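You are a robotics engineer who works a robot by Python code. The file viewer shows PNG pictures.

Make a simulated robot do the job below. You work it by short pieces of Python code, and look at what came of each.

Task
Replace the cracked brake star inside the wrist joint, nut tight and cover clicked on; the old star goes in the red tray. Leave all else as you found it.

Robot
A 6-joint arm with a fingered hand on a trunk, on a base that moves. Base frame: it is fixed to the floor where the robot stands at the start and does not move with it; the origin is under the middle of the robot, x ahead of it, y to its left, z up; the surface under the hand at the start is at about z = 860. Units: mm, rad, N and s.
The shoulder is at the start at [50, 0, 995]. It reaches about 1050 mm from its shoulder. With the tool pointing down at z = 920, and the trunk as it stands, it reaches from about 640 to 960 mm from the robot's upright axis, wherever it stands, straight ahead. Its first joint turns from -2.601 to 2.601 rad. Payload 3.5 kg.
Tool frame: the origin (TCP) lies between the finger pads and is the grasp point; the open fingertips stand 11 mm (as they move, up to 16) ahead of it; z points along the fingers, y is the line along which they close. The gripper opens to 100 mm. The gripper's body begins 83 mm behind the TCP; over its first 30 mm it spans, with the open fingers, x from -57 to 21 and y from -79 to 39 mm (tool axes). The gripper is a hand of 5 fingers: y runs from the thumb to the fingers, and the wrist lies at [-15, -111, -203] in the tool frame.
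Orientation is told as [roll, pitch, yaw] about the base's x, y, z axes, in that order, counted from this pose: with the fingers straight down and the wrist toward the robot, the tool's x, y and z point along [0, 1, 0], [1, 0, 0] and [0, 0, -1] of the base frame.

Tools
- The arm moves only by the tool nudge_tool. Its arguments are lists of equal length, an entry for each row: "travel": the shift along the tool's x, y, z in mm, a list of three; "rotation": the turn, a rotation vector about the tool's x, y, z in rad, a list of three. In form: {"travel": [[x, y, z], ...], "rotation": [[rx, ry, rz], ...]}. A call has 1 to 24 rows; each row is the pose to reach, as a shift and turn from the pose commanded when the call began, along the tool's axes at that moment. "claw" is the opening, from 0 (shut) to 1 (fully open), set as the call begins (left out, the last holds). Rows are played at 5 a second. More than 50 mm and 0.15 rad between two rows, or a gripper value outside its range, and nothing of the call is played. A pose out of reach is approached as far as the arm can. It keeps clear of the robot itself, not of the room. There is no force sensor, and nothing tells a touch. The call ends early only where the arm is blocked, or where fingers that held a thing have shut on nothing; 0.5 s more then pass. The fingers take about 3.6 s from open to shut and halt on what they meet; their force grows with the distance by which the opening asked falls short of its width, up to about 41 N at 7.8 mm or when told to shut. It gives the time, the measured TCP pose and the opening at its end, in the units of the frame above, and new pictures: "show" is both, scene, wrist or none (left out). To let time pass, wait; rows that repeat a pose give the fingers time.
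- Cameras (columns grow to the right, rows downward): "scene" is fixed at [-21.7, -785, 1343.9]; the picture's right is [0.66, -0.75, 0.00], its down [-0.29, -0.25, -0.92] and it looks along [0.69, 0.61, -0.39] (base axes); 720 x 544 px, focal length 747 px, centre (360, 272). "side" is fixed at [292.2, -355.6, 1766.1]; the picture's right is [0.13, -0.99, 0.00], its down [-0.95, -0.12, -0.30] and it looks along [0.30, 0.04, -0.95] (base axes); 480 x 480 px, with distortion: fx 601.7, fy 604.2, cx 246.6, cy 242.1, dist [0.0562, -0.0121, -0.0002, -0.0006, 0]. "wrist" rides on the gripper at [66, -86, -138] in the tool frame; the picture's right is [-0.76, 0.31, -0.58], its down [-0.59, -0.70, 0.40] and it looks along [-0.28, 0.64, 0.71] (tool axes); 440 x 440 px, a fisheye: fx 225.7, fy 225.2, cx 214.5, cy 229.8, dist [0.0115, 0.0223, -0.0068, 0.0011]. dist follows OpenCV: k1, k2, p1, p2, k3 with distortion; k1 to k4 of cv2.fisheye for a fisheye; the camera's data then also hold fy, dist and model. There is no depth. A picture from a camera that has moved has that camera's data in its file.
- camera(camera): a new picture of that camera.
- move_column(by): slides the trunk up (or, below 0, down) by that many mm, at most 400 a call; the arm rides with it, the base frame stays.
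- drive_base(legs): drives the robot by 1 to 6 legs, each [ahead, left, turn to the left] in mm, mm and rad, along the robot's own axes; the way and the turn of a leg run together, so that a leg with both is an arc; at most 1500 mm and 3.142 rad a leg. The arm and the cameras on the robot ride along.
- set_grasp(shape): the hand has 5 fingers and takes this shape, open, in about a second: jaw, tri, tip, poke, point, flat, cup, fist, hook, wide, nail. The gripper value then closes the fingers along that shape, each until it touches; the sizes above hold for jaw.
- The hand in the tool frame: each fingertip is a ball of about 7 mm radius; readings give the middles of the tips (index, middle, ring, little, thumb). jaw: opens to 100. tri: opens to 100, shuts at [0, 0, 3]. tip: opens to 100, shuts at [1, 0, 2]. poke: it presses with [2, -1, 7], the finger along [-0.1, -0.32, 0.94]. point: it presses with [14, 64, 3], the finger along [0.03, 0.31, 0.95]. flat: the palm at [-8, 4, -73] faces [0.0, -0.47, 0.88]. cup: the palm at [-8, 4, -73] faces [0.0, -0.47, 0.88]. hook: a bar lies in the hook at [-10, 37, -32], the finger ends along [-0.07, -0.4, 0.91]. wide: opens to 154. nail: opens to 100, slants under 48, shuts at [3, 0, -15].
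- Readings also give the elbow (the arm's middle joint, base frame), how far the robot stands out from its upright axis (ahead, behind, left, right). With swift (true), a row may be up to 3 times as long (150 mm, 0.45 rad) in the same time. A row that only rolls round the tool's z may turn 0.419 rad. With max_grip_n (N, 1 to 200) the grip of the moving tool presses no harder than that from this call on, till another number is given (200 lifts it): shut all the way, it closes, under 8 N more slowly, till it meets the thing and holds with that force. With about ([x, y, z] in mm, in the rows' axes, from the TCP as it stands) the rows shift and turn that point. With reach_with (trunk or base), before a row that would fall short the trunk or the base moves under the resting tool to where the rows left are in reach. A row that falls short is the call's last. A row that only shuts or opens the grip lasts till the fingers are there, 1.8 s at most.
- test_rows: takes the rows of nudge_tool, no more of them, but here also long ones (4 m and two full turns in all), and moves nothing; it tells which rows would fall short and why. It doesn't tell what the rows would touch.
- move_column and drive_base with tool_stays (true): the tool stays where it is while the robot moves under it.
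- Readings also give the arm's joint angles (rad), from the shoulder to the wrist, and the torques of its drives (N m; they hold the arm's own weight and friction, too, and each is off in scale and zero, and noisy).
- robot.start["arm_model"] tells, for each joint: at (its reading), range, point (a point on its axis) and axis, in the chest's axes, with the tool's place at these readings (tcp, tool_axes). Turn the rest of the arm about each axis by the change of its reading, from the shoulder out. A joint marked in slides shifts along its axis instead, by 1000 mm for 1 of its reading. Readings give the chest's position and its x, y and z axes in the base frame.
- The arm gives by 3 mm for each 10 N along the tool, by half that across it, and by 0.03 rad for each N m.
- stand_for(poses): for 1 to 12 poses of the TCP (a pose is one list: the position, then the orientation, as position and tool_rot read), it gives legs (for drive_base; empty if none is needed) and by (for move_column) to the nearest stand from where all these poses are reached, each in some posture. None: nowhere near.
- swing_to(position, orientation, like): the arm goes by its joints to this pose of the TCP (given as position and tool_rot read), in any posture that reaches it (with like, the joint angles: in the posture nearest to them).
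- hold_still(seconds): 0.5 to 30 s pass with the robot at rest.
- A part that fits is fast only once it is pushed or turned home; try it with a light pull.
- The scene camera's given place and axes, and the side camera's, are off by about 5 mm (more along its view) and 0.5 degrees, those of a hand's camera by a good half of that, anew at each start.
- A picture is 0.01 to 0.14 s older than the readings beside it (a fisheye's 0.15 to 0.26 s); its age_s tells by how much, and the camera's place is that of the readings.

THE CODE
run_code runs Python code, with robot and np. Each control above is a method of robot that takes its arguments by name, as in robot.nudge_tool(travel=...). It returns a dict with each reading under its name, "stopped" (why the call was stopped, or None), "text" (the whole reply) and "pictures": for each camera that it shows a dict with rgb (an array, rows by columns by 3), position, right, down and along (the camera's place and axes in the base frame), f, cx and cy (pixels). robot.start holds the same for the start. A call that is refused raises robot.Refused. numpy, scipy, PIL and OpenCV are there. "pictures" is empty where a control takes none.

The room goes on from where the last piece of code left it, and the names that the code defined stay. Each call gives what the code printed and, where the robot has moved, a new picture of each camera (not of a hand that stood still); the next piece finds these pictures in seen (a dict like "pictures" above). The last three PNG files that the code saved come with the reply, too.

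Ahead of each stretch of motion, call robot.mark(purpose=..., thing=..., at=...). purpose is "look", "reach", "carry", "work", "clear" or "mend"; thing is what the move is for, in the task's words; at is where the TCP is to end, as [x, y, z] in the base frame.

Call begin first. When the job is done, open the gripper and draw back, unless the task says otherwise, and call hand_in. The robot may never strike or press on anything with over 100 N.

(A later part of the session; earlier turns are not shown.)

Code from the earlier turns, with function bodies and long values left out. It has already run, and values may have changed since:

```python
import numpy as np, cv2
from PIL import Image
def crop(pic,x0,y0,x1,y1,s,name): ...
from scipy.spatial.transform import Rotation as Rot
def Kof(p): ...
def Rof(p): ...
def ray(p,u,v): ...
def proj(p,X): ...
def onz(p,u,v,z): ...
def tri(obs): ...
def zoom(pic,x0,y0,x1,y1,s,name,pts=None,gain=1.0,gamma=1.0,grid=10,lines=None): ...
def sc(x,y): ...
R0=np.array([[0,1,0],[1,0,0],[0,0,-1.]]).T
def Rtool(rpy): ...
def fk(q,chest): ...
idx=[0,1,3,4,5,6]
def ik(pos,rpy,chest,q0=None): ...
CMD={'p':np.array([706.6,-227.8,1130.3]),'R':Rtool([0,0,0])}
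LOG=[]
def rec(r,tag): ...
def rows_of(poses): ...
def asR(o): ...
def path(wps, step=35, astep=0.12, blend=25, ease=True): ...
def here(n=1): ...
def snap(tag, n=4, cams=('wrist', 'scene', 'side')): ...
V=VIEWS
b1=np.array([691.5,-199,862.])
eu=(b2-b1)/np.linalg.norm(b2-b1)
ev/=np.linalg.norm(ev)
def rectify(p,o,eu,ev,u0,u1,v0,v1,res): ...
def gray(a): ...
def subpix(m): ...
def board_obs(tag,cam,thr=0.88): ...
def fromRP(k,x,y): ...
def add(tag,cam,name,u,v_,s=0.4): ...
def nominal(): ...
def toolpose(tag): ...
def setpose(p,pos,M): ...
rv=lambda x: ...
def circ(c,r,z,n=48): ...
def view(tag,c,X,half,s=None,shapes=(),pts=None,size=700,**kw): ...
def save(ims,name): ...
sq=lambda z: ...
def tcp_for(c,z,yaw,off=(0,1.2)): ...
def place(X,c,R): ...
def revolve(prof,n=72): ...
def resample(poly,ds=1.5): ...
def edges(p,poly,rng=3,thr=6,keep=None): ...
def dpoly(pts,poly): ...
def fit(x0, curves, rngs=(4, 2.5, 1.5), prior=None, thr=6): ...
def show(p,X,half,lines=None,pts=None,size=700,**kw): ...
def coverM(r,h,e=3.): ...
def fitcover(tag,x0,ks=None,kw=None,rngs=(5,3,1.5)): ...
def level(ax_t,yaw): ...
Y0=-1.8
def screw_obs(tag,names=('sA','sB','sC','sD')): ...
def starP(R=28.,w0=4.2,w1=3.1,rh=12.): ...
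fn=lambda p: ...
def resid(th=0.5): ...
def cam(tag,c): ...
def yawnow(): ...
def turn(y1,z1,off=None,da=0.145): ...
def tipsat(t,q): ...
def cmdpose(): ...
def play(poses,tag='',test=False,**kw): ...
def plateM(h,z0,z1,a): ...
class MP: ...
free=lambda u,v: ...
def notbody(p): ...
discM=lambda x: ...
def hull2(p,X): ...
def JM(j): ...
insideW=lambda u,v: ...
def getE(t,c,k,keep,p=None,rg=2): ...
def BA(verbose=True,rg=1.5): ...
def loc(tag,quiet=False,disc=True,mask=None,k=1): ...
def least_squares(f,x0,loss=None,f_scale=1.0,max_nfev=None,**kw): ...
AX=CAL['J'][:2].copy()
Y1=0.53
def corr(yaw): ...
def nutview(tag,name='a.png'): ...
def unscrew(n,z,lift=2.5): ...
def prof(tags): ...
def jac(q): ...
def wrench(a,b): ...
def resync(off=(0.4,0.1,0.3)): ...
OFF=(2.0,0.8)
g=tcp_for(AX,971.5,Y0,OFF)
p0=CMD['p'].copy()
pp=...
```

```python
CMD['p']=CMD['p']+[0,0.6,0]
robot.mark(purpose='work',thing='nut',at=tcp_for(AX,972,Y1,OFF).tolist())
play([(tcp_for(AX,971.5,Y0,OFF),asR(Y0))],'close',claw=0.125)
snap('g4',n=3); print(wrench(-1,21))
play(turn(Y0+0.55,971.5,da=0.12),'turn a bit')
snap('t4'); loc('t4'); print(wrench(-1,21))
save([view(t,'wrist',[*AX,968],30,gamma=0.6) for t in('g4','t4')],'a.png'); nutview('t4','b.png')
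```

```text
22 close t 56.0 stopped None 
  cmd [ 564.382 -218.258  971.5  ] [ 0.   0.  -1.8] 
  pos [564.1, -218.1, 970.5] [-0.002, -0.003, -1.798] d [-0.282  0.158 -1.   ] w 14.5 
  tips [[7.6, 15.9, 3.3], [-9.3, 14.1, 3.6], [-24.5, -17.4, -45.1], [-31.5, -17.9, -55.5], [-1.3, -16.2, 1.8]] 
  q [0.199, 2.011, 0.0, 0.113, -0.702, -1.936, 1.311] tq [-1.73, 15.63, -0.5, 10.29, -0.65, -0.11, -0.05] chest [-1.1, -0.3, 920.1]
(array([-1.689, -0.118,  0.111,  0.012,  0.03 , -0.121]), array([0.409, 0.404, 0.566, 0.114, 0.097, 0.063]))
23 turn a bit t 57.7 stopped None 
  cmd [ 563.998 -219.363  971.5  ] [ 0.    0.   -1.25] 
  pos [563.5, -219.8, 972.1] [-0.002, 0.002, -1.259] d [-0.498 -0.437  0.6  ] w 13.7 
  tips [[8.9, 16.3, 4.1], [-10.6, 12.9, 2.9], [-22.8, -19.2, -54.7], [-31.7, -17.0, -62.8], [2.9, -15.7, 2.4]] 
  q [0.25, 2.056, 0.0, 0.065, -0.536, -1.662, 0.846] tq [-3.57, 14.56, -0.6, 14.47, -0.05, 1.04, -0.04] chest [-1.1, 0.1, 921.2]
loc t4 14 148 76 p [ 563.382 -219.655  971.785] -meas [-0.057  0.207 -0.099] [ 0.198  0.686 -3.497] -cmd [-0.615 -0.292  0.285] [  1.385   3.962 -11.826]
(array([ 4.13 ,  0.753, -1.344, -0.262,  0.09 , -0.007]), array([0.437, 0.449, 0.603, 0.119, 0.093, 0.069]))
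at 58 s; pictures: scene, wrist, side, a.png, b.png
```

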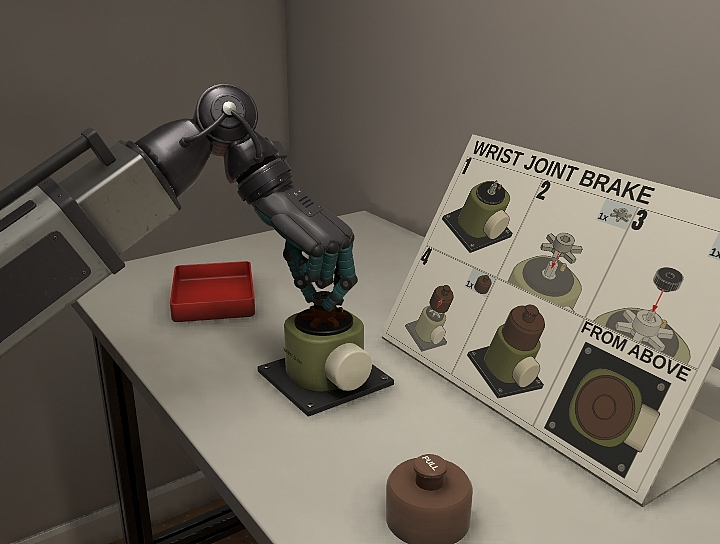

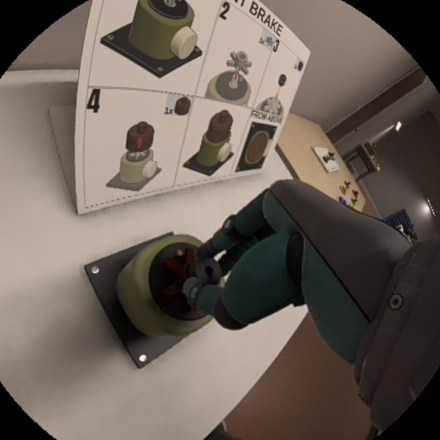

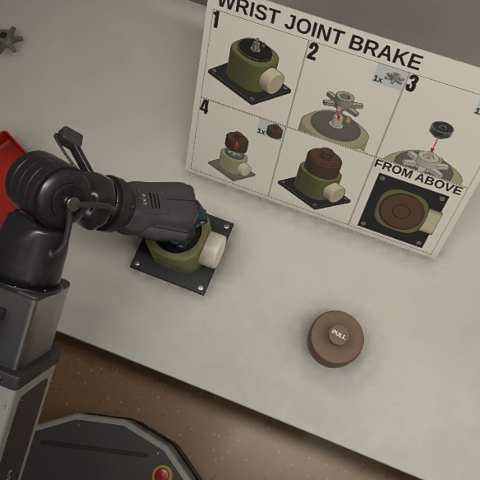

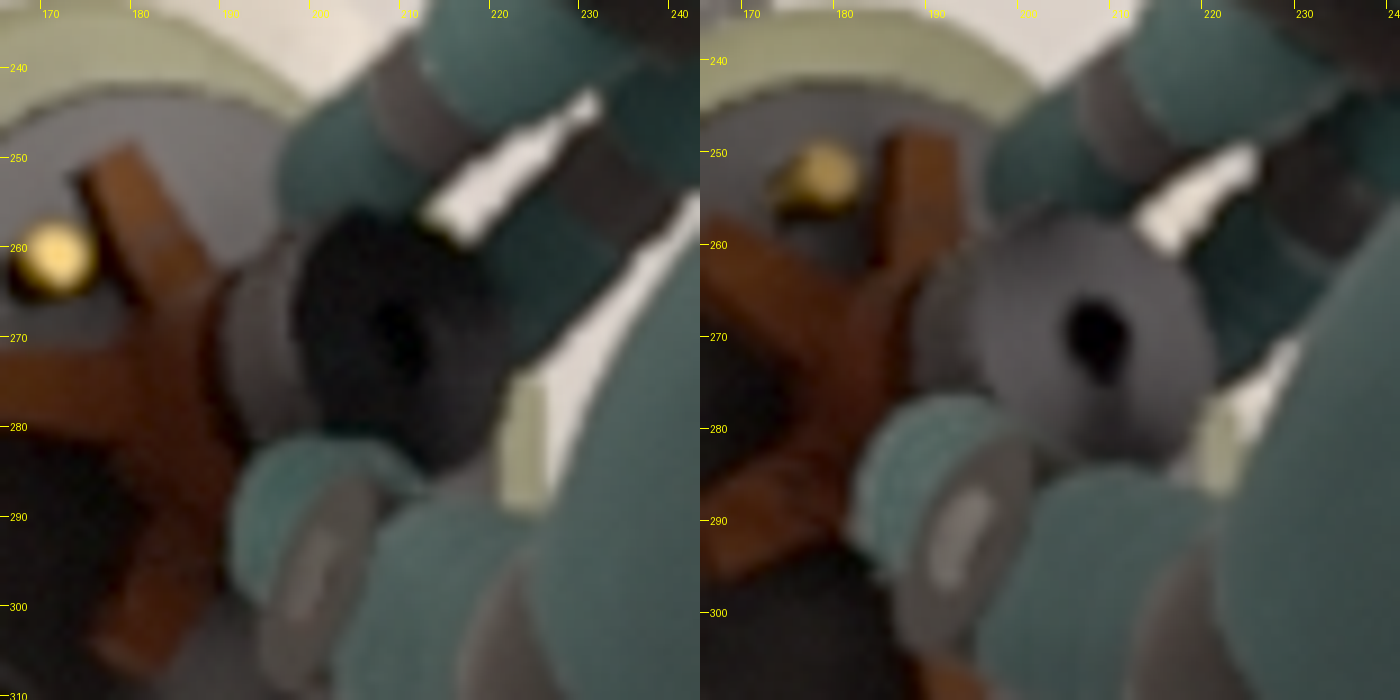

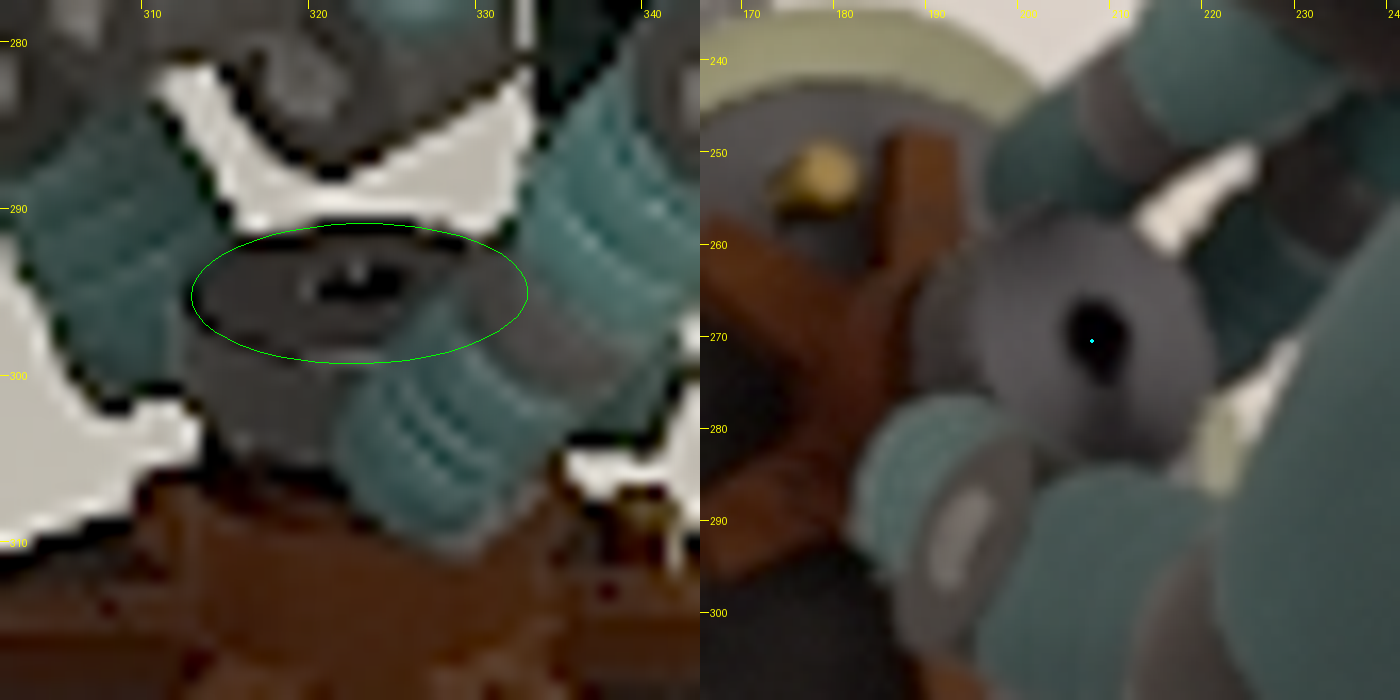

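```python
np.set_printoptions(linewidth=200)
for t in('cover_up','over_nut','un3','g4o','t4'):
    g=gray(V[t]['scene']['rgb']); print(t,'table',g[440:450,300:310].mean().round()); print(g[289:308,311:334].round().astype(int))
```

```text
31  31  36  27  27  24  23  23  30   9]
 [154 162   4  21  18  18  18  18  19  20  21  24  24  26  26  25  26  25  28  19  23  28   4]
 [152 183   1  13  18  18  18  18  19  21  22  24  25  25  25  25  25  26  27  18  30  16  68]
 [150 163 184   8  17  18  17  18  19  21  22  24  25  25  26  25  26  26  26  18  31   8 171]
 [154 168 182   0  11  35  19  20  20  21  21  24  24  25  25  24  26  29  28  36  16   0 118]
 [194 143  84   0   2   2  10   9  20  33  26  27  26  47  29  37  27  19  24   1   5   1   0]
 [  2   2   1   2   4   3   4   0   0   0  11  13  14  16   1   2   7   6  11   4   8   6   2]
 [ 10  14  20   4   3   4   5   5   3   2   1   1   1   2   6   5   8   6   6   5   6   4  18]]
over_nut table 166.0
[[141 142 141 141 140 141 140 141 141 141 140 139 140 140 140 139 138 148 121  51 106 120 169]
 [142 143 142 142 143 142 144 150 158 168 175 178 178 178 177 175 165 160 158 158 152 147 143]
 [143 142 143 146 155 168 183 129  97  47   0   0   0   0   0   0  62  48 147 176 158 147 140]
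 [142 142 149 169 129  66   0   0   1   4  11  13  13  15  15  10   5   0   0   0 101 157 156]
 [142 149 176  81   0   5  14  17  18  18  20  21  21  17  17  18  17  16  14   9   0   0 159]
 [145 167  63   0  15  20  20  20  17  26  18  10   1   0   0   8  19  17  18  18  16   1  19]
 [148 154   0  13  21  21  20  20  17  35   0   0   0   0   0  11  19  18  17  17  16   9   5]
 [148 163   0  18  20  20  20  20  20  19  17  19  12  12  23  19  17  17  16  15  13  18   7]
 [148 162   3   7  19  22  19  20  20  19  19  19  18  17  18  17  17  15  14  11  28  27  25]
 [149 160   6  18  16  13  17  19  17  16  12  12  10   9  10  12  11  29  31  32  32  33  24]
 [149 160   3  22  20  21  19  22  37  43  52  67  65  67  56  34  26  33  24  23  22  33  15]
 [148 161   4  20  20  19  20  19  24  20  32  20  22  23  25  32  28  27  26  24  25  32  12]
 [148 155   4  20  20  19  19  21  21  24  24  26  28  29  29  28  28  27  29  21  25  30   5]
 [145 175   1  14  19  19  20  20  22  24  26  27  28  29  28  28  28  27  29  19  31  20  64]
 [143 157 176   8  18  19  19  21  22  24  26  26  28  28  28  28  28  26  29  19  33  11 156]
 [147 162 172   0  12  35  21  23  24  24  24  26  27  27  28  28  29  32  30  37  16   0 109]
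 [186 137  81   0   2  16  13  10  23  36  30  30  29  50  32  41  29  19  26   4   9   2   0]
 [  2   2   1   2   5   4  12   1   0   0  13  15  16  17   0   2   5   5  16  10  11   8   3]
 [ 11  15  17   4   5   5  12  18   8   4   1   1   1   2   6   6  10  15  14   9   9   6  20]]
un3 table 144.0
[[143 143 142 143 142 143 143 142 144 145 152 190  31   5   8   8   9  27  18   9  13  16  17]
 [144 144 144 144 145 145 148 152 161 172 183 206  64  11  21   7  11  14   8  15  14  15  16]
 [144 145 145 148 157 170 189 133 101  48   0   1   0   0   1   2   2   3   5  15  16  16  16]
 [144 144 150 171 133  69   0   0   0   0   0   3   4   4   4   3   3   6   2   5   8  17  12]
 [145 151 179  82   0   0   4   3   5   8   9   5   6   5   8   8   5   7   3   3   2   3   6]
 [147 171  64   0   3  10  11  12   8   2   0   1   3   1   3   3   8   7   3   5   4   1  15]
 [150 156   0   4  11  11  11  12   7   2   0   1   4   1   0   5   6   6   4   5   3   0  28]
 [152 167   0   6   6   8   9   6   7   6   5   7   6  10   9   8   7   7   6   5   2   3  33]
 [150 166   7   5   9  11  11   6   7   6   5   6   4   3   7   7   7   5   3   2  12  12  32]
 [151 164  11  20  17  13  13   9   1   0   0   0   0   0   0   1   0  14  16  20  12  15  29]
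 [152 165   6  25  21  22  21  17  25  46  52  56  53  46  39  33  31  24  28  12  13  12  25]
 [152 166   6  23  20  20  20  20  24  19  30  22  25  26  28  35  30  24  24  11  15  17  17]
 [151 158   7  23  20  21  19  20  20  22  22  26  26  27  28  28  29  27  27   8  13  13   1]
 [151 180   3  16  19  20  20  20  21  22  24  26  26  27  27  28  28  26  27  10  18   0  93]
 [148 162 181  10  18  19  18  20  21  22  24  26  27  28  28  28  27  27  26   9  19   2 227]
 [153 165 180   1  13  35  20  22  22  23  24  25  27  27  27  27  29  28  27  20   8   0 118]
 [187 142  79   2   9  11  13  11  22  35  27  29  28  48  31  38  29  19  22   3   8   1   0]
 [ 11  20   4  10  14  14  14   2   0   0  12  13  16  17   1   6  12   9  15  10   9   6   1]
 [ 37  42  21   8  13  13  15  20   6   4   1   1   2   2  11   7  11  13  15   9   7   5  19]]
g4o table 166.0
[[ 25  24  24  16   3 173 144 143 144 143 144 144 142 144 143 152 140  21  11  50  66  53  20]
 [ 27  24  24  18   3 181 148 154 162 170 179 182 180 180 180 185  75  50  12  18  32  18  24]
 [ 24  27  22  20   8 206 190 121 100  49   0   0   0   0   0  42  52  50  31  18  22  23  26]
 [ 25  24  24  24   9  93   0   0   0   2   9  12  11   9   0  51  48  84  40  22  21  24  24]
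 [ 24  26  22  14  12   6   9  14  15  15  14  21  15  10  37  62  43  58  38  40  23  17  13]
 [ 25  23  20  11  16  17  16  17  15  26  23  15   0   0  20  77  36  43  63  27  38  38  48]
 [ 23  17  11  13  16  16  16  16  14  36   0   0   0   0  47  59  28  32  42  60  41  31  43]
 [  4  22   4  13  16  17  16  17  16  16  14  15  10   0  58  45  70  22  32  39  53  62  46]
 [113 124  10   2  14  18  18  17  16  15  16  17  14   6  42  39  48  72  24  34  40  46  58]
 [173 175   8  17  12   4   4  15  19  20  18  19  15  21  45  35  40  43  72  28  34  38  44]
 [153 165   2  21  19  20  14   9   3   0   2   0   0  20  42  35  34  38  42  61  67  46  44]
 [153 166   2  19  18  18  16  17  17  15  22  11   4  57  34  38  43  36  36  41  46  51  47]
 [152 161   3  19  17  17  16  15  14  13  13   5  46  49  26  34  40  45  37  41  40  41  46]
 [151 182   1  11  17  17  15  14  14  13  12   2  48  58  23  27  28  32  42  43  44  58  60]
 [149 163 183   7  16  16  15  15  14  13  10  12  43  54  47  19  28  32  32  32  32  30  32]
 [153 167 181   0  10  32  17  16  15  12   5  44  36  36  62  41  22  27  30  33  34  30  27]
 [193 144  84   0   0  10   7   6  13  16  20  55  22  30  36  64  49  34  31  30  31  34  66]
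 [  1   1   0   0   1   1   7   0   0   0  40  42  67  22  28  39  58  15  29  43  43  55  30]
 [  8  12  14   1   1   1   3  10   5   0  51  15  51  14  27  32  33  48  47  38  35  28  30]]
t4 table 166.0
[[ 24  22  19   2 147 164 147 148 159 171 182 181 165 150 148 144 146 144 143 143 149 154  22]
 [ 24  23  20  13   0 127 159 156 165 175 185 186 187 186 185 182 174 166 155 152 167 145  32]
 [ 23  18  23  26   5 119 208 124 103  47   0   0   0   0   0   0  67  50 153 192 134   4  43]
 [ 16  30  29  24  18   1   1   0   0   2   8  12  12  13  14   8   4   0   0  35   5   5  45]
 [ 46  31  24  19  10  13  12  13  14  14  16  18  27  13  16  18  17  16   9  21  23  25  37]
 [ 30  31  14  12  15  15  16  16  14  24  16   5  38   0   0   6  17  14  23  26  26  24  35]
 [ 28  25   1  15  16  15  15  15  13  34   0   0   0   0   0  10  14  21  26  23  24  27  34]
 [ 30  41   0  15  16  16  15  15  15  14  15  15  10  10  20  14  25  38  26  19  25  24  32]
 [ 23  38  19   0  12  17  17  15  16  16  16  15  17  16  13  20  33  37  26  14  23  27  31]
 [ 21  36  25  19  14   5   4  14  17  14  11  10   9   8  21  27  32  30  42  29  19  28  32]
 [ 22  36  19  24  22  23  18  11   5  27  33  41  49  46  29  30  28  31  39  59  27  21  29]
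 [ 17  31  28  23  20  20  19  20  21  17  25  12  14  30  33  34  25  32  35  52  52  27  22]
 [  0   0  22  22  20  20  19  19  18  19  17  15  25  38  24  46  27  28  41  38  43  58  36]
 [150 164   4  14  19  20  18  19  18  18  17  17  30  35  31  34  43  18  34  37  38  40  61]
 [148 160 175   8  20  20  18  19  18  18  16  25  29  32  45  19  40  50  20  31  35  38  35]
 [143 157 182   0  12  38  21  22  19  18  15  29  25  32  38  48  18  42  55  29  31  35  32]
 [184 134  77   0   0  10   5   8  17  26  18  30  28  26  33  35  53  18  35  48  48  31  31]
 [  1   2   0   0   1   1   3   0   0   0   0  15  28  28  33  38  43  52  26  26  40  36  27]
 [  8  13  17   1   2   1   4   8   3   2   0   0  26  31  28  28  36  40  43  40  39  23  42]]
at 58 s; pictures: none, as the robot has not moved
```

```python
def regress(q):
    q=np.array(q,float); J=jac(q); p,R=fk(q,[0,0,0]); up=np.array([0,0,1.])
    cols=[J@np.r_[up,0,0,0]]+[J@np.r_[0,0,0,np.cross(R[:,k],up)] for k in range(3)]
    el=q[1]-np.pi/2; e=np.eye(6)
    cols+=[e[1]*np.cos(el),e[1]*np.sin(el),e[1]*np.cos(el)*q[3]+e[2]*np.sin(el)]+list(e)
    return np.array(cols).T
FREE=[0,1,2,3,8,9,10,13,14,17,18,21]
def gfit():
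    global GP
    sg=np.array([0.15,0.3,0.3,0.04,0.05,0.03])
    A=np.vstack([regress(LOG[i]['r']['joint angles'])/sg[:,None] for i in FREE]); b=np.concatenate([np.array(LOG[i]['r']['joint torques'])[idx]/sg for i in FREE])
    GP=np.linalg.lstsq(A,b,rcond=None)[0]; print(GP); print(((b-A@GP).reshape(-1,6)*sg).round(2))
gfit()
def ext(i):
    r=LOG[i]['r']; d=np.array(r['joint torques'])[idx]-regress(r['joint angles'])@GP; J=jac(r['joint angles']); R=Rtool(r['tool_rot'])
    sg=np.array([0.2,0.6,0.6,0.05,0.15,0.03]); A=np.vstack([J/sg[:,None],np.diag([0,0,0,1/0.06,1/0.06,0])]); w=np.linalg.lstsq(A,np.r_[d/sg,np.zeros(6)],rcond=None)[0]
    print(i,LOG[i]['tag'],'dtau',d.round(2),'F(tool)',(R.T@w[:3]).round(1),'M(base)',w[3:].round(2))
for i in (4,5,6,7,11,12,15,16,19,20,22,23): ext(i)
```

```text
[-766.257   11.564   85.963  156.454  505.614   70.439  797.719   -2.389 -142.585   -2.348    0.168    0.044   -0.057]
[[ 0.13 -0.34  0.03  0.01  0.08  0.05]
 [ 0.02 -0.01 -0.57 -0.04  0.07 -0.01]
 [-0.02  0.11 -0.31 -0.01  0.13  0.05]
 [ 0.23 -0.09  0.38  0.01  0.1   0.01]
 [ 0.24 -0.16 -1.46 -0.13 -0.5   0.  ]
 [-0.05  0.17  0.35  0.03 -0.    0.01]
 [-0.18 -0.08  0.6  -0.02 -0.02  0.01]
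 [ 0.05 -0.14  0.29  0.04  0.04  0.01]
 [-0.28  0.38  0.26 -0.07 -0.02 -0.02]
 [-0.23 -0.02  0.11  0.08  0.02  0.02]
 [-0.01 -0.16  0.06  0.03  0.04 -0.04]
 [ 0.12  0.35  0.25  0.08  0.06 -0.06]]
4 close dtau [-0.2   1.18 -0.42 -0.   -0.    0.02] F(tool) [-0.1 -1.4 -2. ] M(base) [-0.01 -0.01 -0.03]
5 pull cover dtau [ 0.32  1.38  0.75  0.07  0.1  -0.02] F(tool) [-0.3 -0.5 -1.9] M(base) [ 0.06 -0.02  0.08]
6 cover to table dtau [-0.11  1.58  0.72 -0.03  0.15  0.06] F(tool) [-0.2 -0.3 -2.5] M(base) [-0.01  0.02 -0.08]
7 cover down dtau [-0.01  1.28  0.48  0.01 -0.01  0.04] F(tool) [-0.1 -0.5 -2. ] M(base) [ 0.01  0.01 -0.04]
11 close nut dtau [-1.63  0.25  0.12  0.6  -0.26 -0.04] F(tool) [-0.3 -3.2 -0.1] M(base) [ 0.02  0.   -0.01]
12 unscrew 1 dtau [-0.1   0.53  2.82 -0.01  0.54 -0.11] F(tool) [-2.3  1.4 -0.6] M(base) [-0.02  0.02  0.07]
15 close dtau [-0.3   0.61  0.5   0.08  0.14  0.07] F(tool) [ 0.5 -0.6 -0.5] M(base) [ 0.01 -0.02 -0.05]
16 unscrew 2 dtau [-1.08 -0.5  -1.86  0.61 -0.51  0.1 ] F(tool) [ 3.   0.5 -0.5] M(base) [ 0.05 -0.01  0.05]
19 close dtau [ 0.54  0.5  -2.82 -0.31 -0.69 -0.02] F(tool) [-3.3  0.3 -0.7] M(base) [-0.01 -0.   -0.09]
20 unscrew 3 dtau [ 0.29  1.12 -9.87 -0.2  -2.31 -0.03] F(tool) [  3.4 -10.8  -0.2] M(base) [-0.04  0.01 -0.01]
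22 close dtau [ 0.67  0.45 -1.18 -0.14 -0.37 -0.03] F(tool) [-1.5  0.7  0.1] M(base) [ 0.03 -0.   -0.02]
23 turn a bit dtau [-1.16  0.31  1.74  0.31  0.49 -0.02] F(tool) [ 2.1 -0.5 -1.2] M(base) [-0.02  0.    0.11]
at 58 s; pictures: none, as the robot has not moved
```

```python
FREE.remove(8)
import io,contextlib
with contextlib.redirect_stdout(io.StringIO()): gfit()
def state(tag,n=3):
    snap(tag,n=n,cams=('wrist','scene')); p,R=loc(tag,quiet=True); print('nut in tool',R.T@(np.array([*AX,973.6])-p),'hand-cmd (tool)',R.T@(p-CMD['p'])); ext(len(LOG)-1); nutview(tag)
    g=gray(V[tag]['scene']['rgb']); print(g[[290,291,292,304,305],312:334].round().astype(int))
y=yawnow()
play([(tcp_for(AX,971.5,y+dy,(ox,0.8)),asR(y+dy)) for dy,ox in((0,2),(0,1.5),(0.02,0),(0.04,-1.5),(0.06,-3))],'load',claw=0.0,max_grip_n=22)
state('l1')
```

```text
24 load t 59.2 stopped None 
  cmd [ 568.636 -217.634  971.5  ] [ 0.    0.   -1.19] 
  pos [564.7, -219.8, 971.0] [-0.007, 0.003, -1.202] d [-3.936 -2.166 -0.5  ] w 12.3 
  tips [[8.2, 15.4, 4.5], [-9.0, 10.6, 3.2], [-22.8, -19.2, -54.7], [-31.7, -17.0, -62.8], [-4.7, -16.1, 1.8]] 
  q [0.257, 2.056, 0.0, 0.063, -0.513, -1.637, 0.796] tq [-9.54, 13.03, -0.84, 26.45, 2.54, 3.62, 0.5] chest [-1.3, -0.0, 920.0]
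nut in tool [ 2.452 -0.415 -1.394] hand-cmd (tool) [-5.454  1.252 -0.689]
24 load dtau [-7.1  -1.3  13.56  2.88  3.    0.52] F(tool) [18.4  0.6  0.5] M(base) [-0.    0.02  0.11]
[[103 162 147 145 146 150 155 163 173 182 185 188 188 187 183 175 167 156 147 151 184  59]
 [ 37 177 154 158 172 190 136 102  48   0   0   0   0   0   0  67  49 155 188 187  89   0]
 [  7 159 185 122  69   0   0   0   2  10  11  11  12  12  11   2   0   0   0  89   6  25]
 [ 54  91   0   8  26  16  18  18  18  18  16  26  28  30  36  39  49  19  38  51  45  28]
 [106  57   1   2   8   3   7  17  29  21  20  20  29  23  32  33  39  52  20  35  38  43]]
at 59 s; pictures: scene, wrist, side, a.png
```

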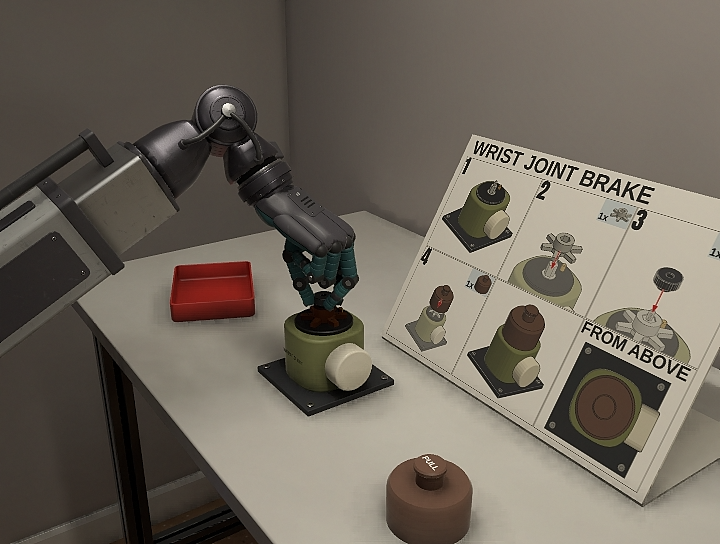

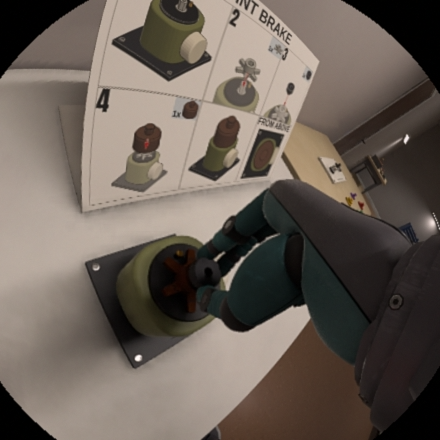

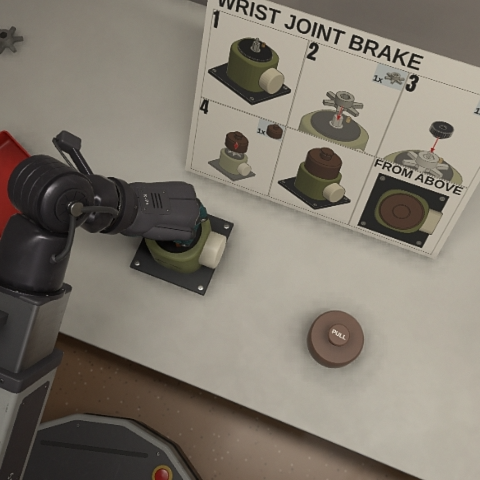

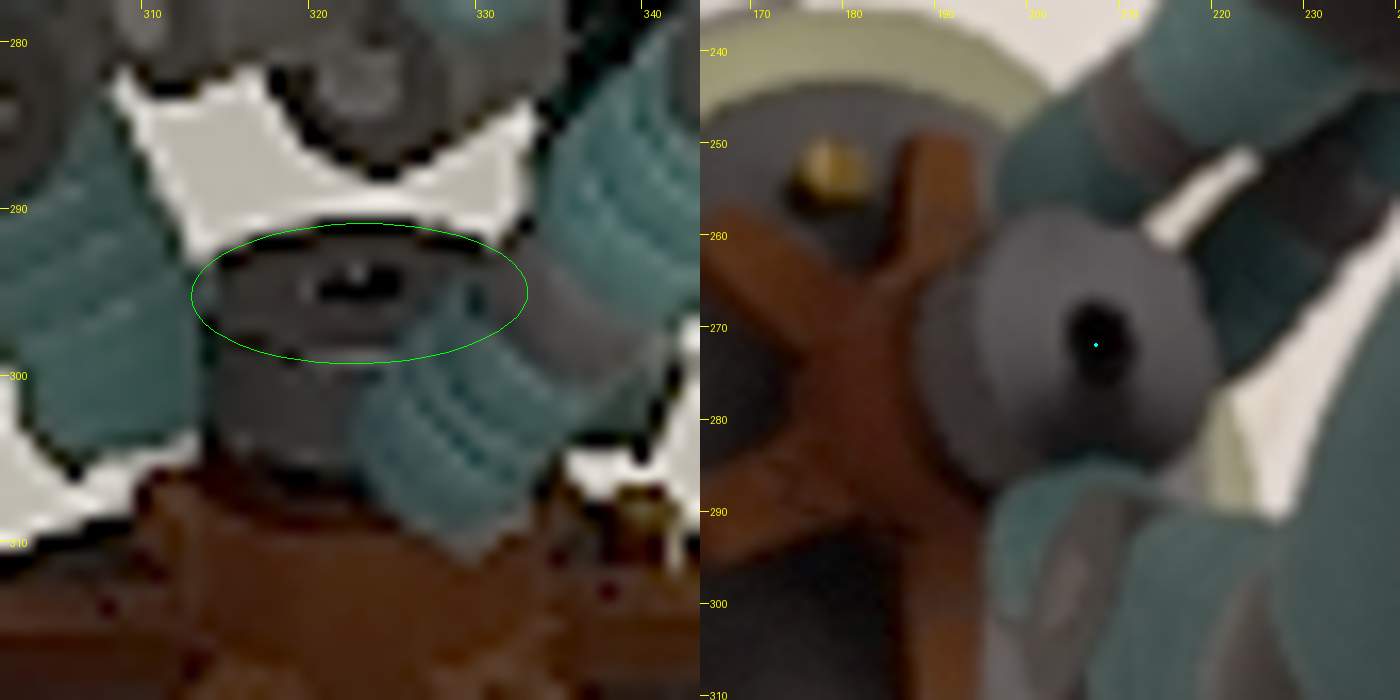

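```python
y=yawnow(); p0=CMD['p'].copy()
play([(p0,asR(y+dy)) for dy in(0.25,0.52,0.78)],'twist')
state('l2')
```

```text
25 twist t 60.2 stopped None 
  cmd [ 568.636 -217.634  971.5  ] [ 0.    0.   -0.41] 
  pos [565.9, -223.3, 971.6] [-0.006, 0.004, -0.422] d [-2.736 -5.666  0.1  ] w 10.8 
  tips [[10.0, 14.0, 4.3], [-11.1, 5.6, 0.8], [-22.8, -19.2, -54.7], [-31.7, -17.0, -62.8], [2.0, -18.0, 2.4]] 
  q [0.431, 2.082, 0.0, 0.038, -0.002, -1.44, -0.012] tq [-11.64, 13.05, -0.8, 19.57, 4.12, 2.42, 0.44] chest [-2.1, -1.5, 921.5]
nut in tool [ 3.001 -0.682 -1.632] hand-cmd (tool) [-5.866 -0.569 -0.436]
25 twist dtau [-9.18 -0.78  6.06  3.88  1.58  0.46] F(tool) [16.3  7.8  0.5] M(base) [ 0.02 -0.02  0.24]
[[166 152 146 147 147 149 155 163 173 182 185 186 186 185 184 203  32   3  12  11  10   9]
 [141 161 151 160 171 190 135 101  48   0   0   0   0   0   0  84   0  10  12  10   8   6]
 [ 55 181 177 122  70   0   0   1   6  14  13  12  13  13   7   3  11   9  14  12   9  11]
 [ 48  43  41  40  52   8  17  18  18  20  22  23  25  25  25  28  30  15  23  27  34  36]
 [ 39  41  41  40  61   4   7  19  29  24  26  28  30  30  39  27  18  12  24  23  21  24]]
at 60 s; pictures: scene, wrist, side, a.png
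```

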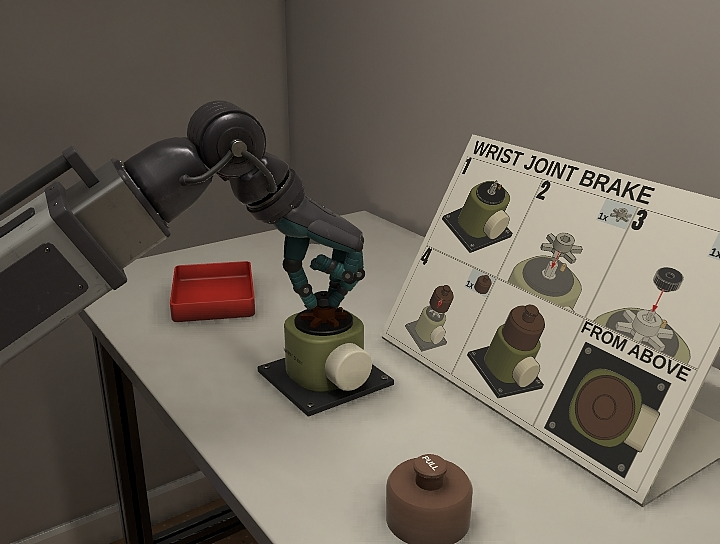

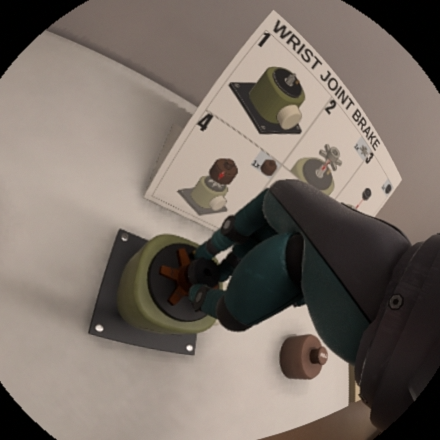

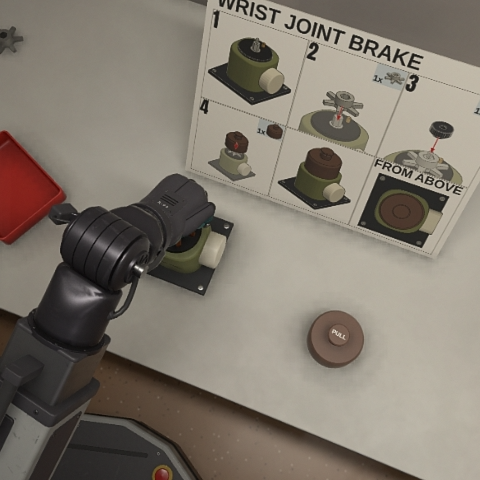

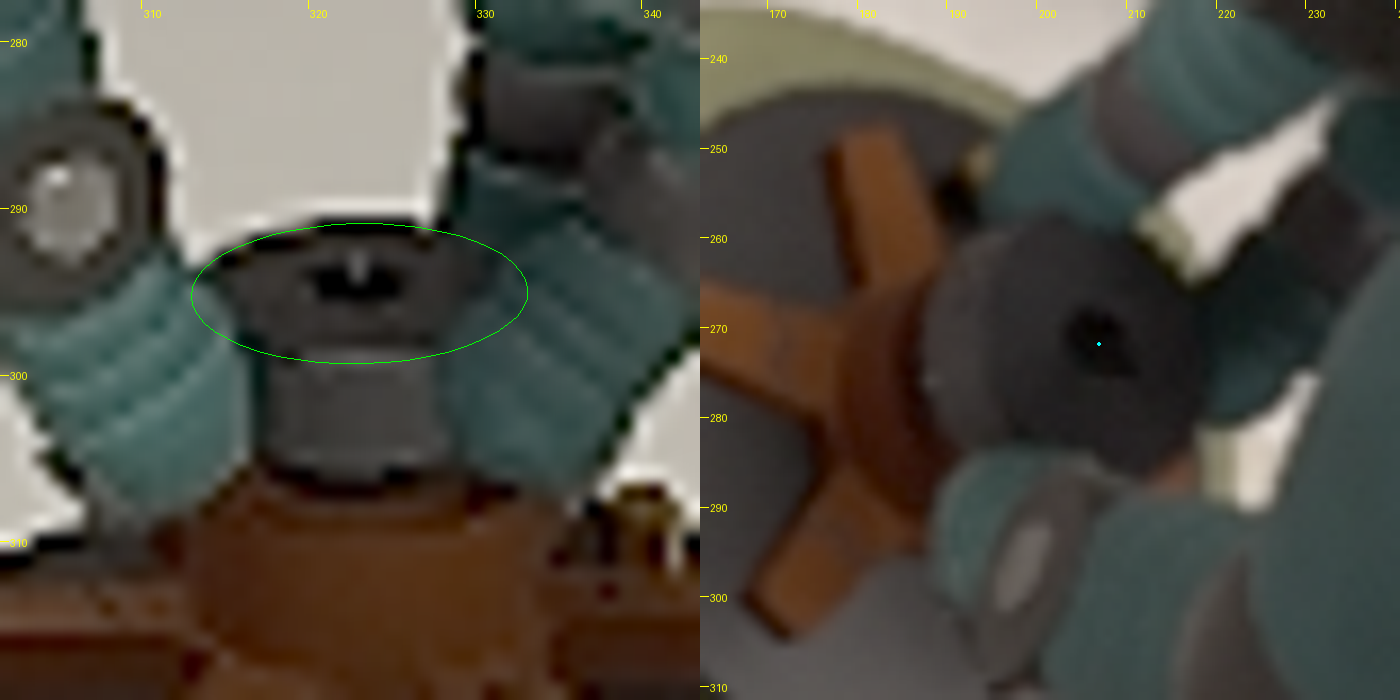

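```python
y=yawnow(); print(CMD['R'].T@(np.array([*AX,971.5])-CMD['p']))
play([(tcp_for(AX,971.5,y+dy,o),asR(y+dy)) for dy,o in((0,(-2.7,-1.2)),(0.04,(-2.7,-0.8)),(0.14,(-2.8,-0.5)),(0.26,(-3,-0.3)),(0.32,(-3,-0.3)))],'twist 2',max_grip_n=36)
state('l3')
```

```text
[-2.695 -1.541  0.   ]
26 twist 2 t 61.6 stopped None 
  cmd [ 566.716 -216.53   971.5  ] [ 0.    0.   -0.09] 
  pos [562.8, -226.0, 970.8] [-0.004, -0.002, -0.099] d [-3.916 -9.47  -0.7  ] w 10.4 
  tips [[8.0, 17.1, 4.2], [-10.5, 4.4, -0.2], [-22.8, -19.2, -54.7], [-31.7, -17.0, -62.8], [7.4, -16.6, 1.6]] 
  q [0.51, 2.072, 0.0, 0.047, 0.239, -1.468, -0.363] tq [-15.22, 14.11, -0.62, 8.19, 5.62, -0.22, 0.67] chest [-1.7, -2.8, 920.3]
nut in tool [ 6.04   0.923 -2.422] hand-cmd (tool) [-9.064 -1.108  0.344]
26 twist 2 dtau [-12.75   0.05  -5.07   5.11  -1.     0.69] F(tool) [22.3  4.1  0.4] M(base) [-0.01 -0.01  0.12]
[[ 81  61  20   3 160 153 155 163 172 180 182 184 184 185 213   1  10  13  13  14  11  21]
 [ 66  66  17   5 188 192 122 101  49   0   0   0   0   0   2   1  16  15  13  12  16  29]
 [ 66  69  19  13  94   0   0   1   5  13  14  13  13  15  14   9  16  11  13  10  24  26]
 [ 52  61  53  41  45  39  52   7  18  19  21  21  23  24  25  29  31  23  17  26  28  30]
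 [ 57  48  43  45  42  41  48   8  28  23  24  25  27  31  38  20  18  20   7  25  27  29]]
at 62 s; pictures: scene, wrist, side, a.png
```

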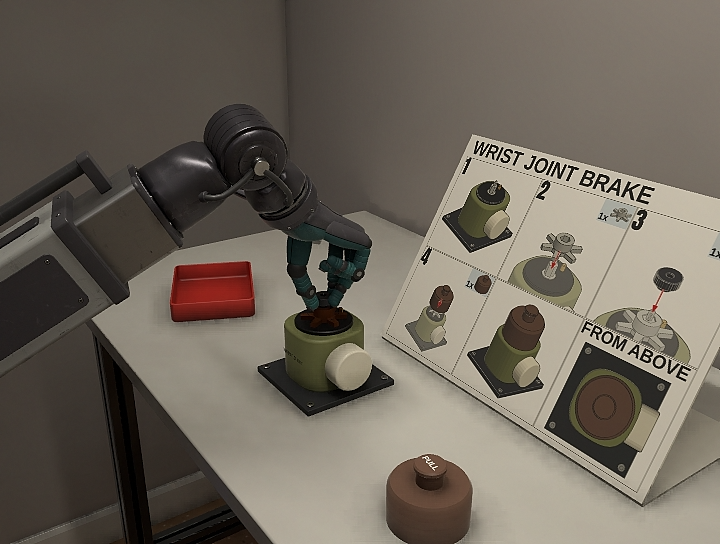

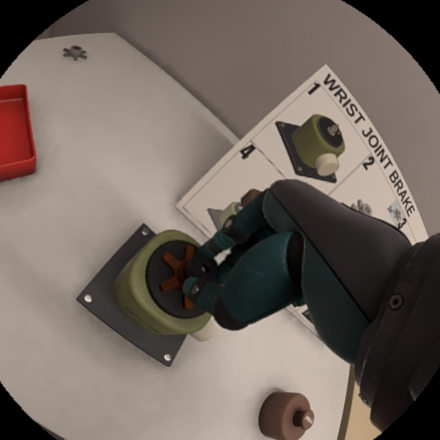

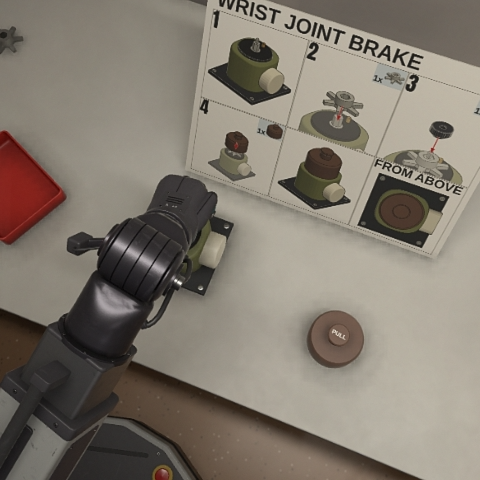

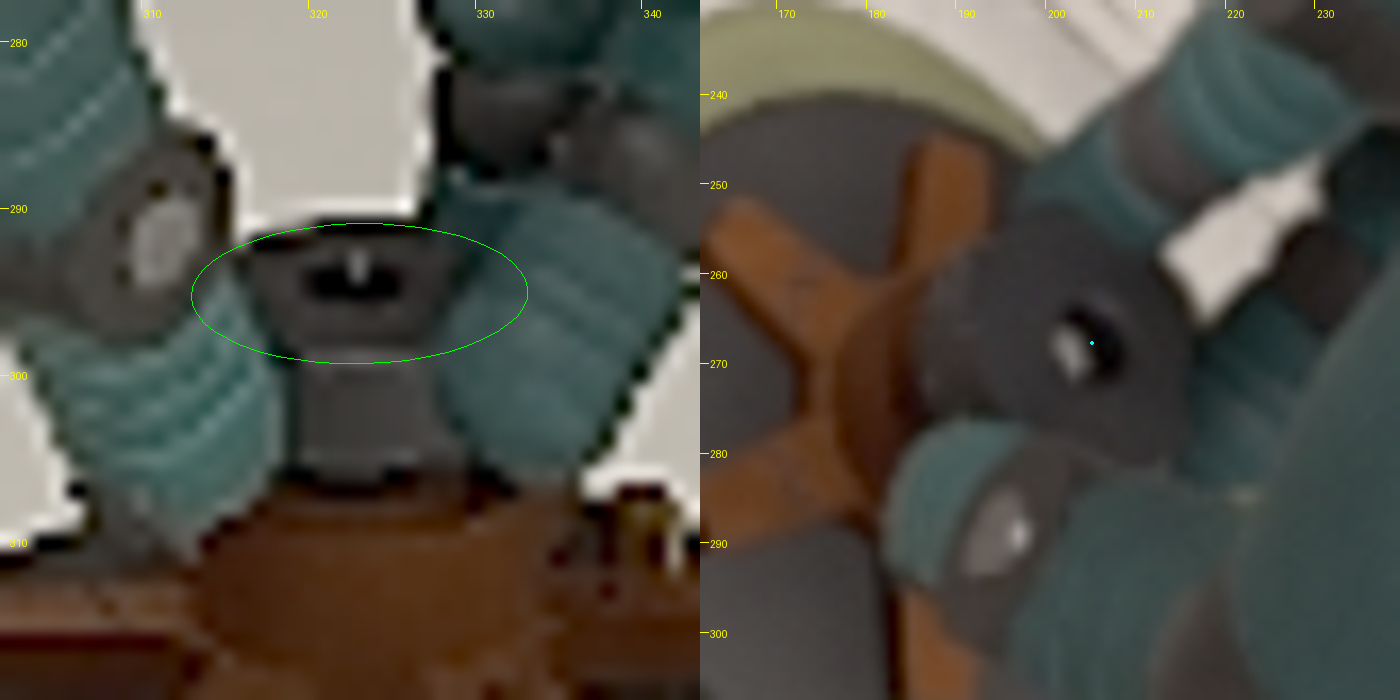

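```python
def stretch(t,c,half=17,size=470,lo=5,hi=75):
    p=cam(t,c); p=dict(p); p['rgb']=np.clip((np.asarray(p['rgb'],float)-lo)/(hi-lo),0,1)*255; return show(p,[*AX,969],half,size=size,grid=0)
save([stretch(t,'wrist') for t in('over_nut','g4o','un3')],'a.png')
save([stretch(t,'wrist') for t in('un1','un2','l1')],'b.png')
im,_=rectify(cam('over_nut','scene'),b1,eu,ev,320,380,180,240,0.1); im2,_=rectify(cam('cover_rel','side'),b1,eu,ev,320,380,180,240,0.1)
Image.fromarray(np.clip(np.hstack([im,im2])*1.5,0,255).astype(np.uint8)).save('c.png')
for t in('t4','l1','l2','l3'):
    p,R=toolpose(t); tp=np.array(V[t]['r']['fingertips'][4]); print(t,proj(cam(t,'scene'),[p+R@tp,p+R@(tp+[4,0,0])]).ravel())
```

```text
t4 [311.043 295.824 312.54  294.564]
l1 [308.348 298.461 309.695 297.164]
l2 [310.361 301.267 309.143 299.977]
l3 [310.383 303.072 308.217 302.021]
at 62 s; pictures: a.png, b.png, c.png
```

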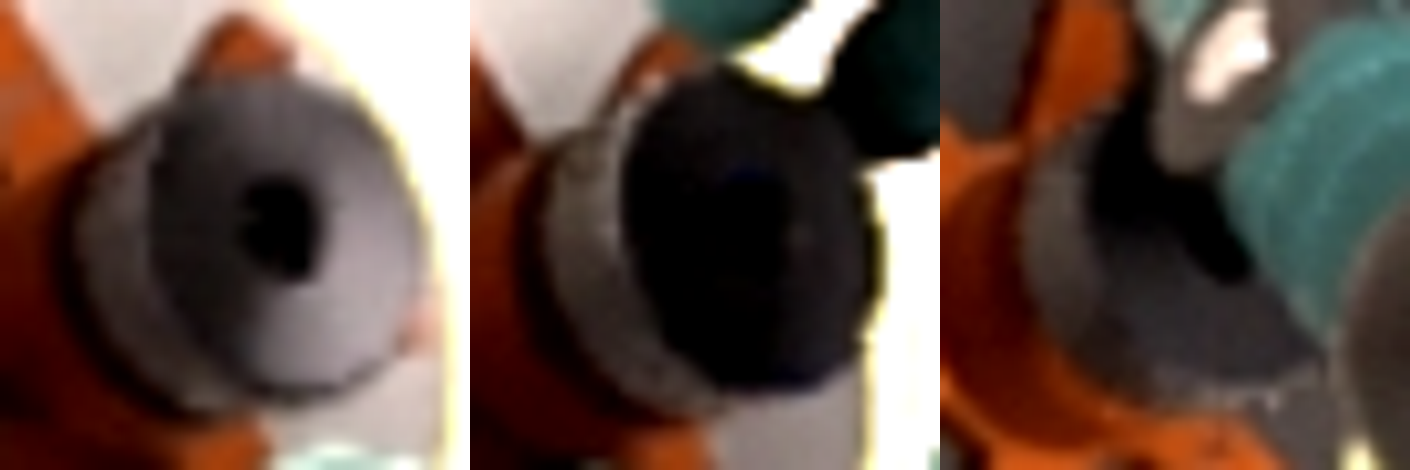

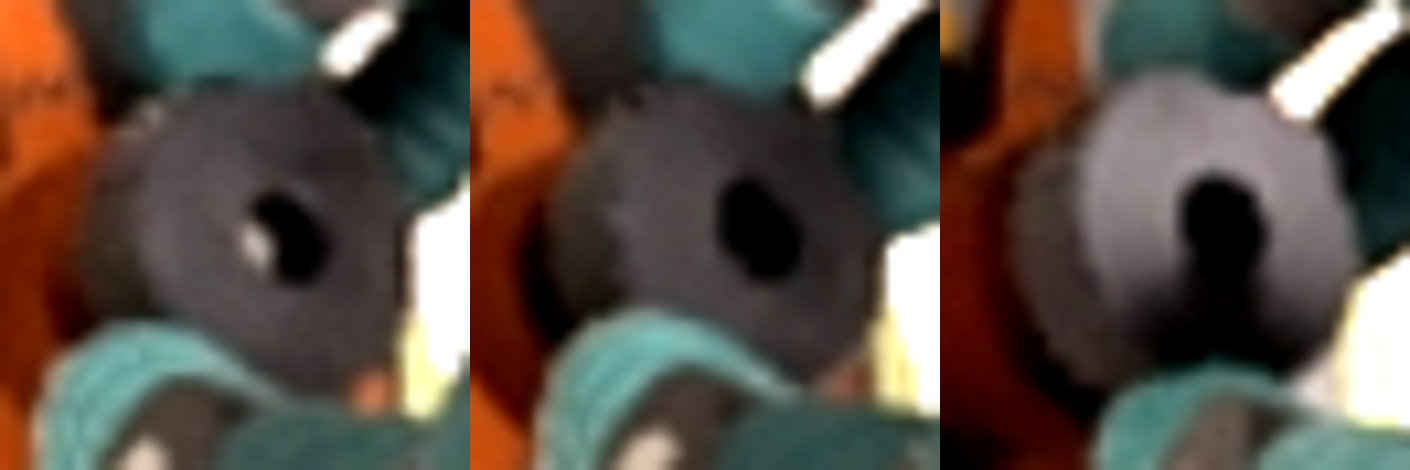

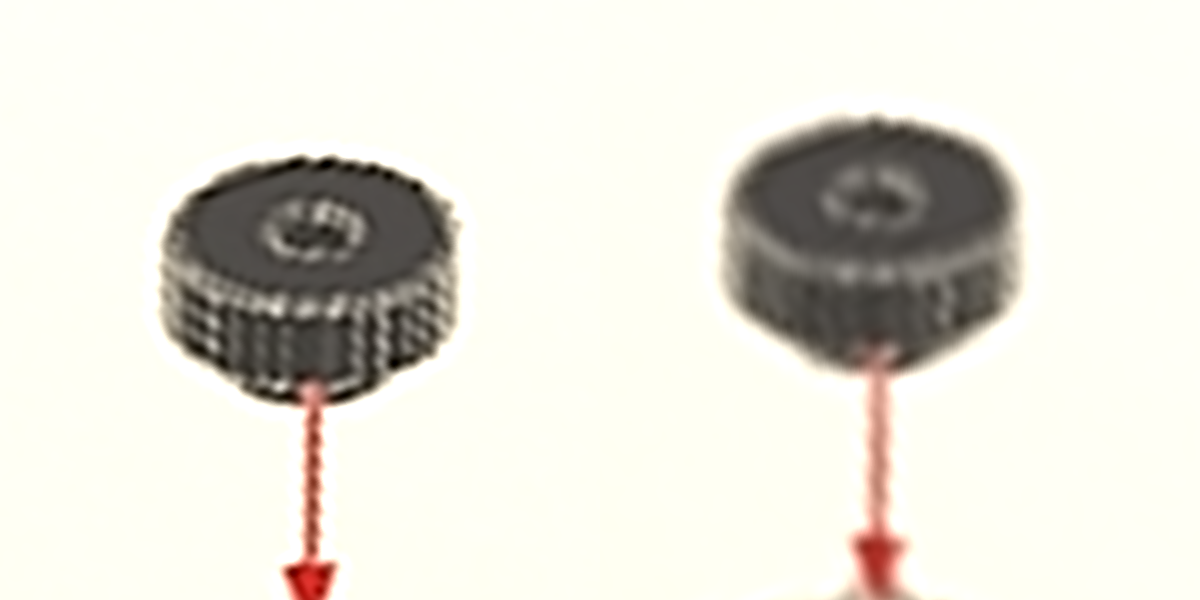

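```python
for k in range(2):
    r=robot.hold_still(seconds=0.5); rec(r,'hold'); ext(len(LOG)-1); snap('h%d'%k,n=2,cams=('wrist',))
save([zoom(V[t]['wrist'],170,235,240,305,7,None,gamma=0.6) for t in('l3','h0','h1')],'a.png')
```

```text
27 hold t 62.1 stopped None 
  cmd [ 566.716 -216.53   971.5  ] [ 0.    0.   -0.09] 
  pos [562.8, -226.0, 970.8] [-0.003, 0.0, -0.098] d [-3.916 -9.47  -0.7  ] w 10.3 
  tips [[8.0, 17.1, 4.2], [-10.5, 4.4, -0.2], [-22.8, -19.2, -54.7], [-31.7, -17.0, -62.8], [7.4, -16.6, 1.6]] 
  q [0.511, 2.072, 0.0, 0.047, 0.241, -1.47, -0.365] tq [-15.2, 14.73, -0.39, 8.36, 5.73, -0.28, 0.64] chest [-1.7, -2.7, 920.3]
27 hold dtau [-12.73   0.67  -4.9    5.22  -1.06   0.66] F(tool) [22.4  3.5 -0.8] M(base) [ 0.   -0.01  0.18]
28 hold t 62.6 stopped None 
  cmd [ 566.716 -216.53   971.5  ] [ 0.    0.   -0.09] 
  pos [562.8, -226.0, 970.9] [-0.003, -0.002, -0.098] d [-3.916 -9.47  -0.6  ] w 10.3 
  tips [[8.0, 17.1, 4.2], [-10.5, 4.4, -0.2], [-22.8, -19.2, -54.7], [-31.7, -17.0, -62.8], [7.4, -16.6, 1.6]] 
  q [0.511, 2.072, 0.0, 0.047, 0.241, -1.468, -0.365] tq [-14.95, 14.48, -0.64, 8.23, 5.72, -0.31, 0.66] chest [-1.7, -2.7, 920.3]
28 hold dtau [-12.48   0.42  -5.03   5.21  -1.09   0.68] F(tool) [22.3  3.2 -0.8] M(base) [ 0.03 -0.02  0.16]
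at 63 s; pictures: scene, wrist, side, a.png
```

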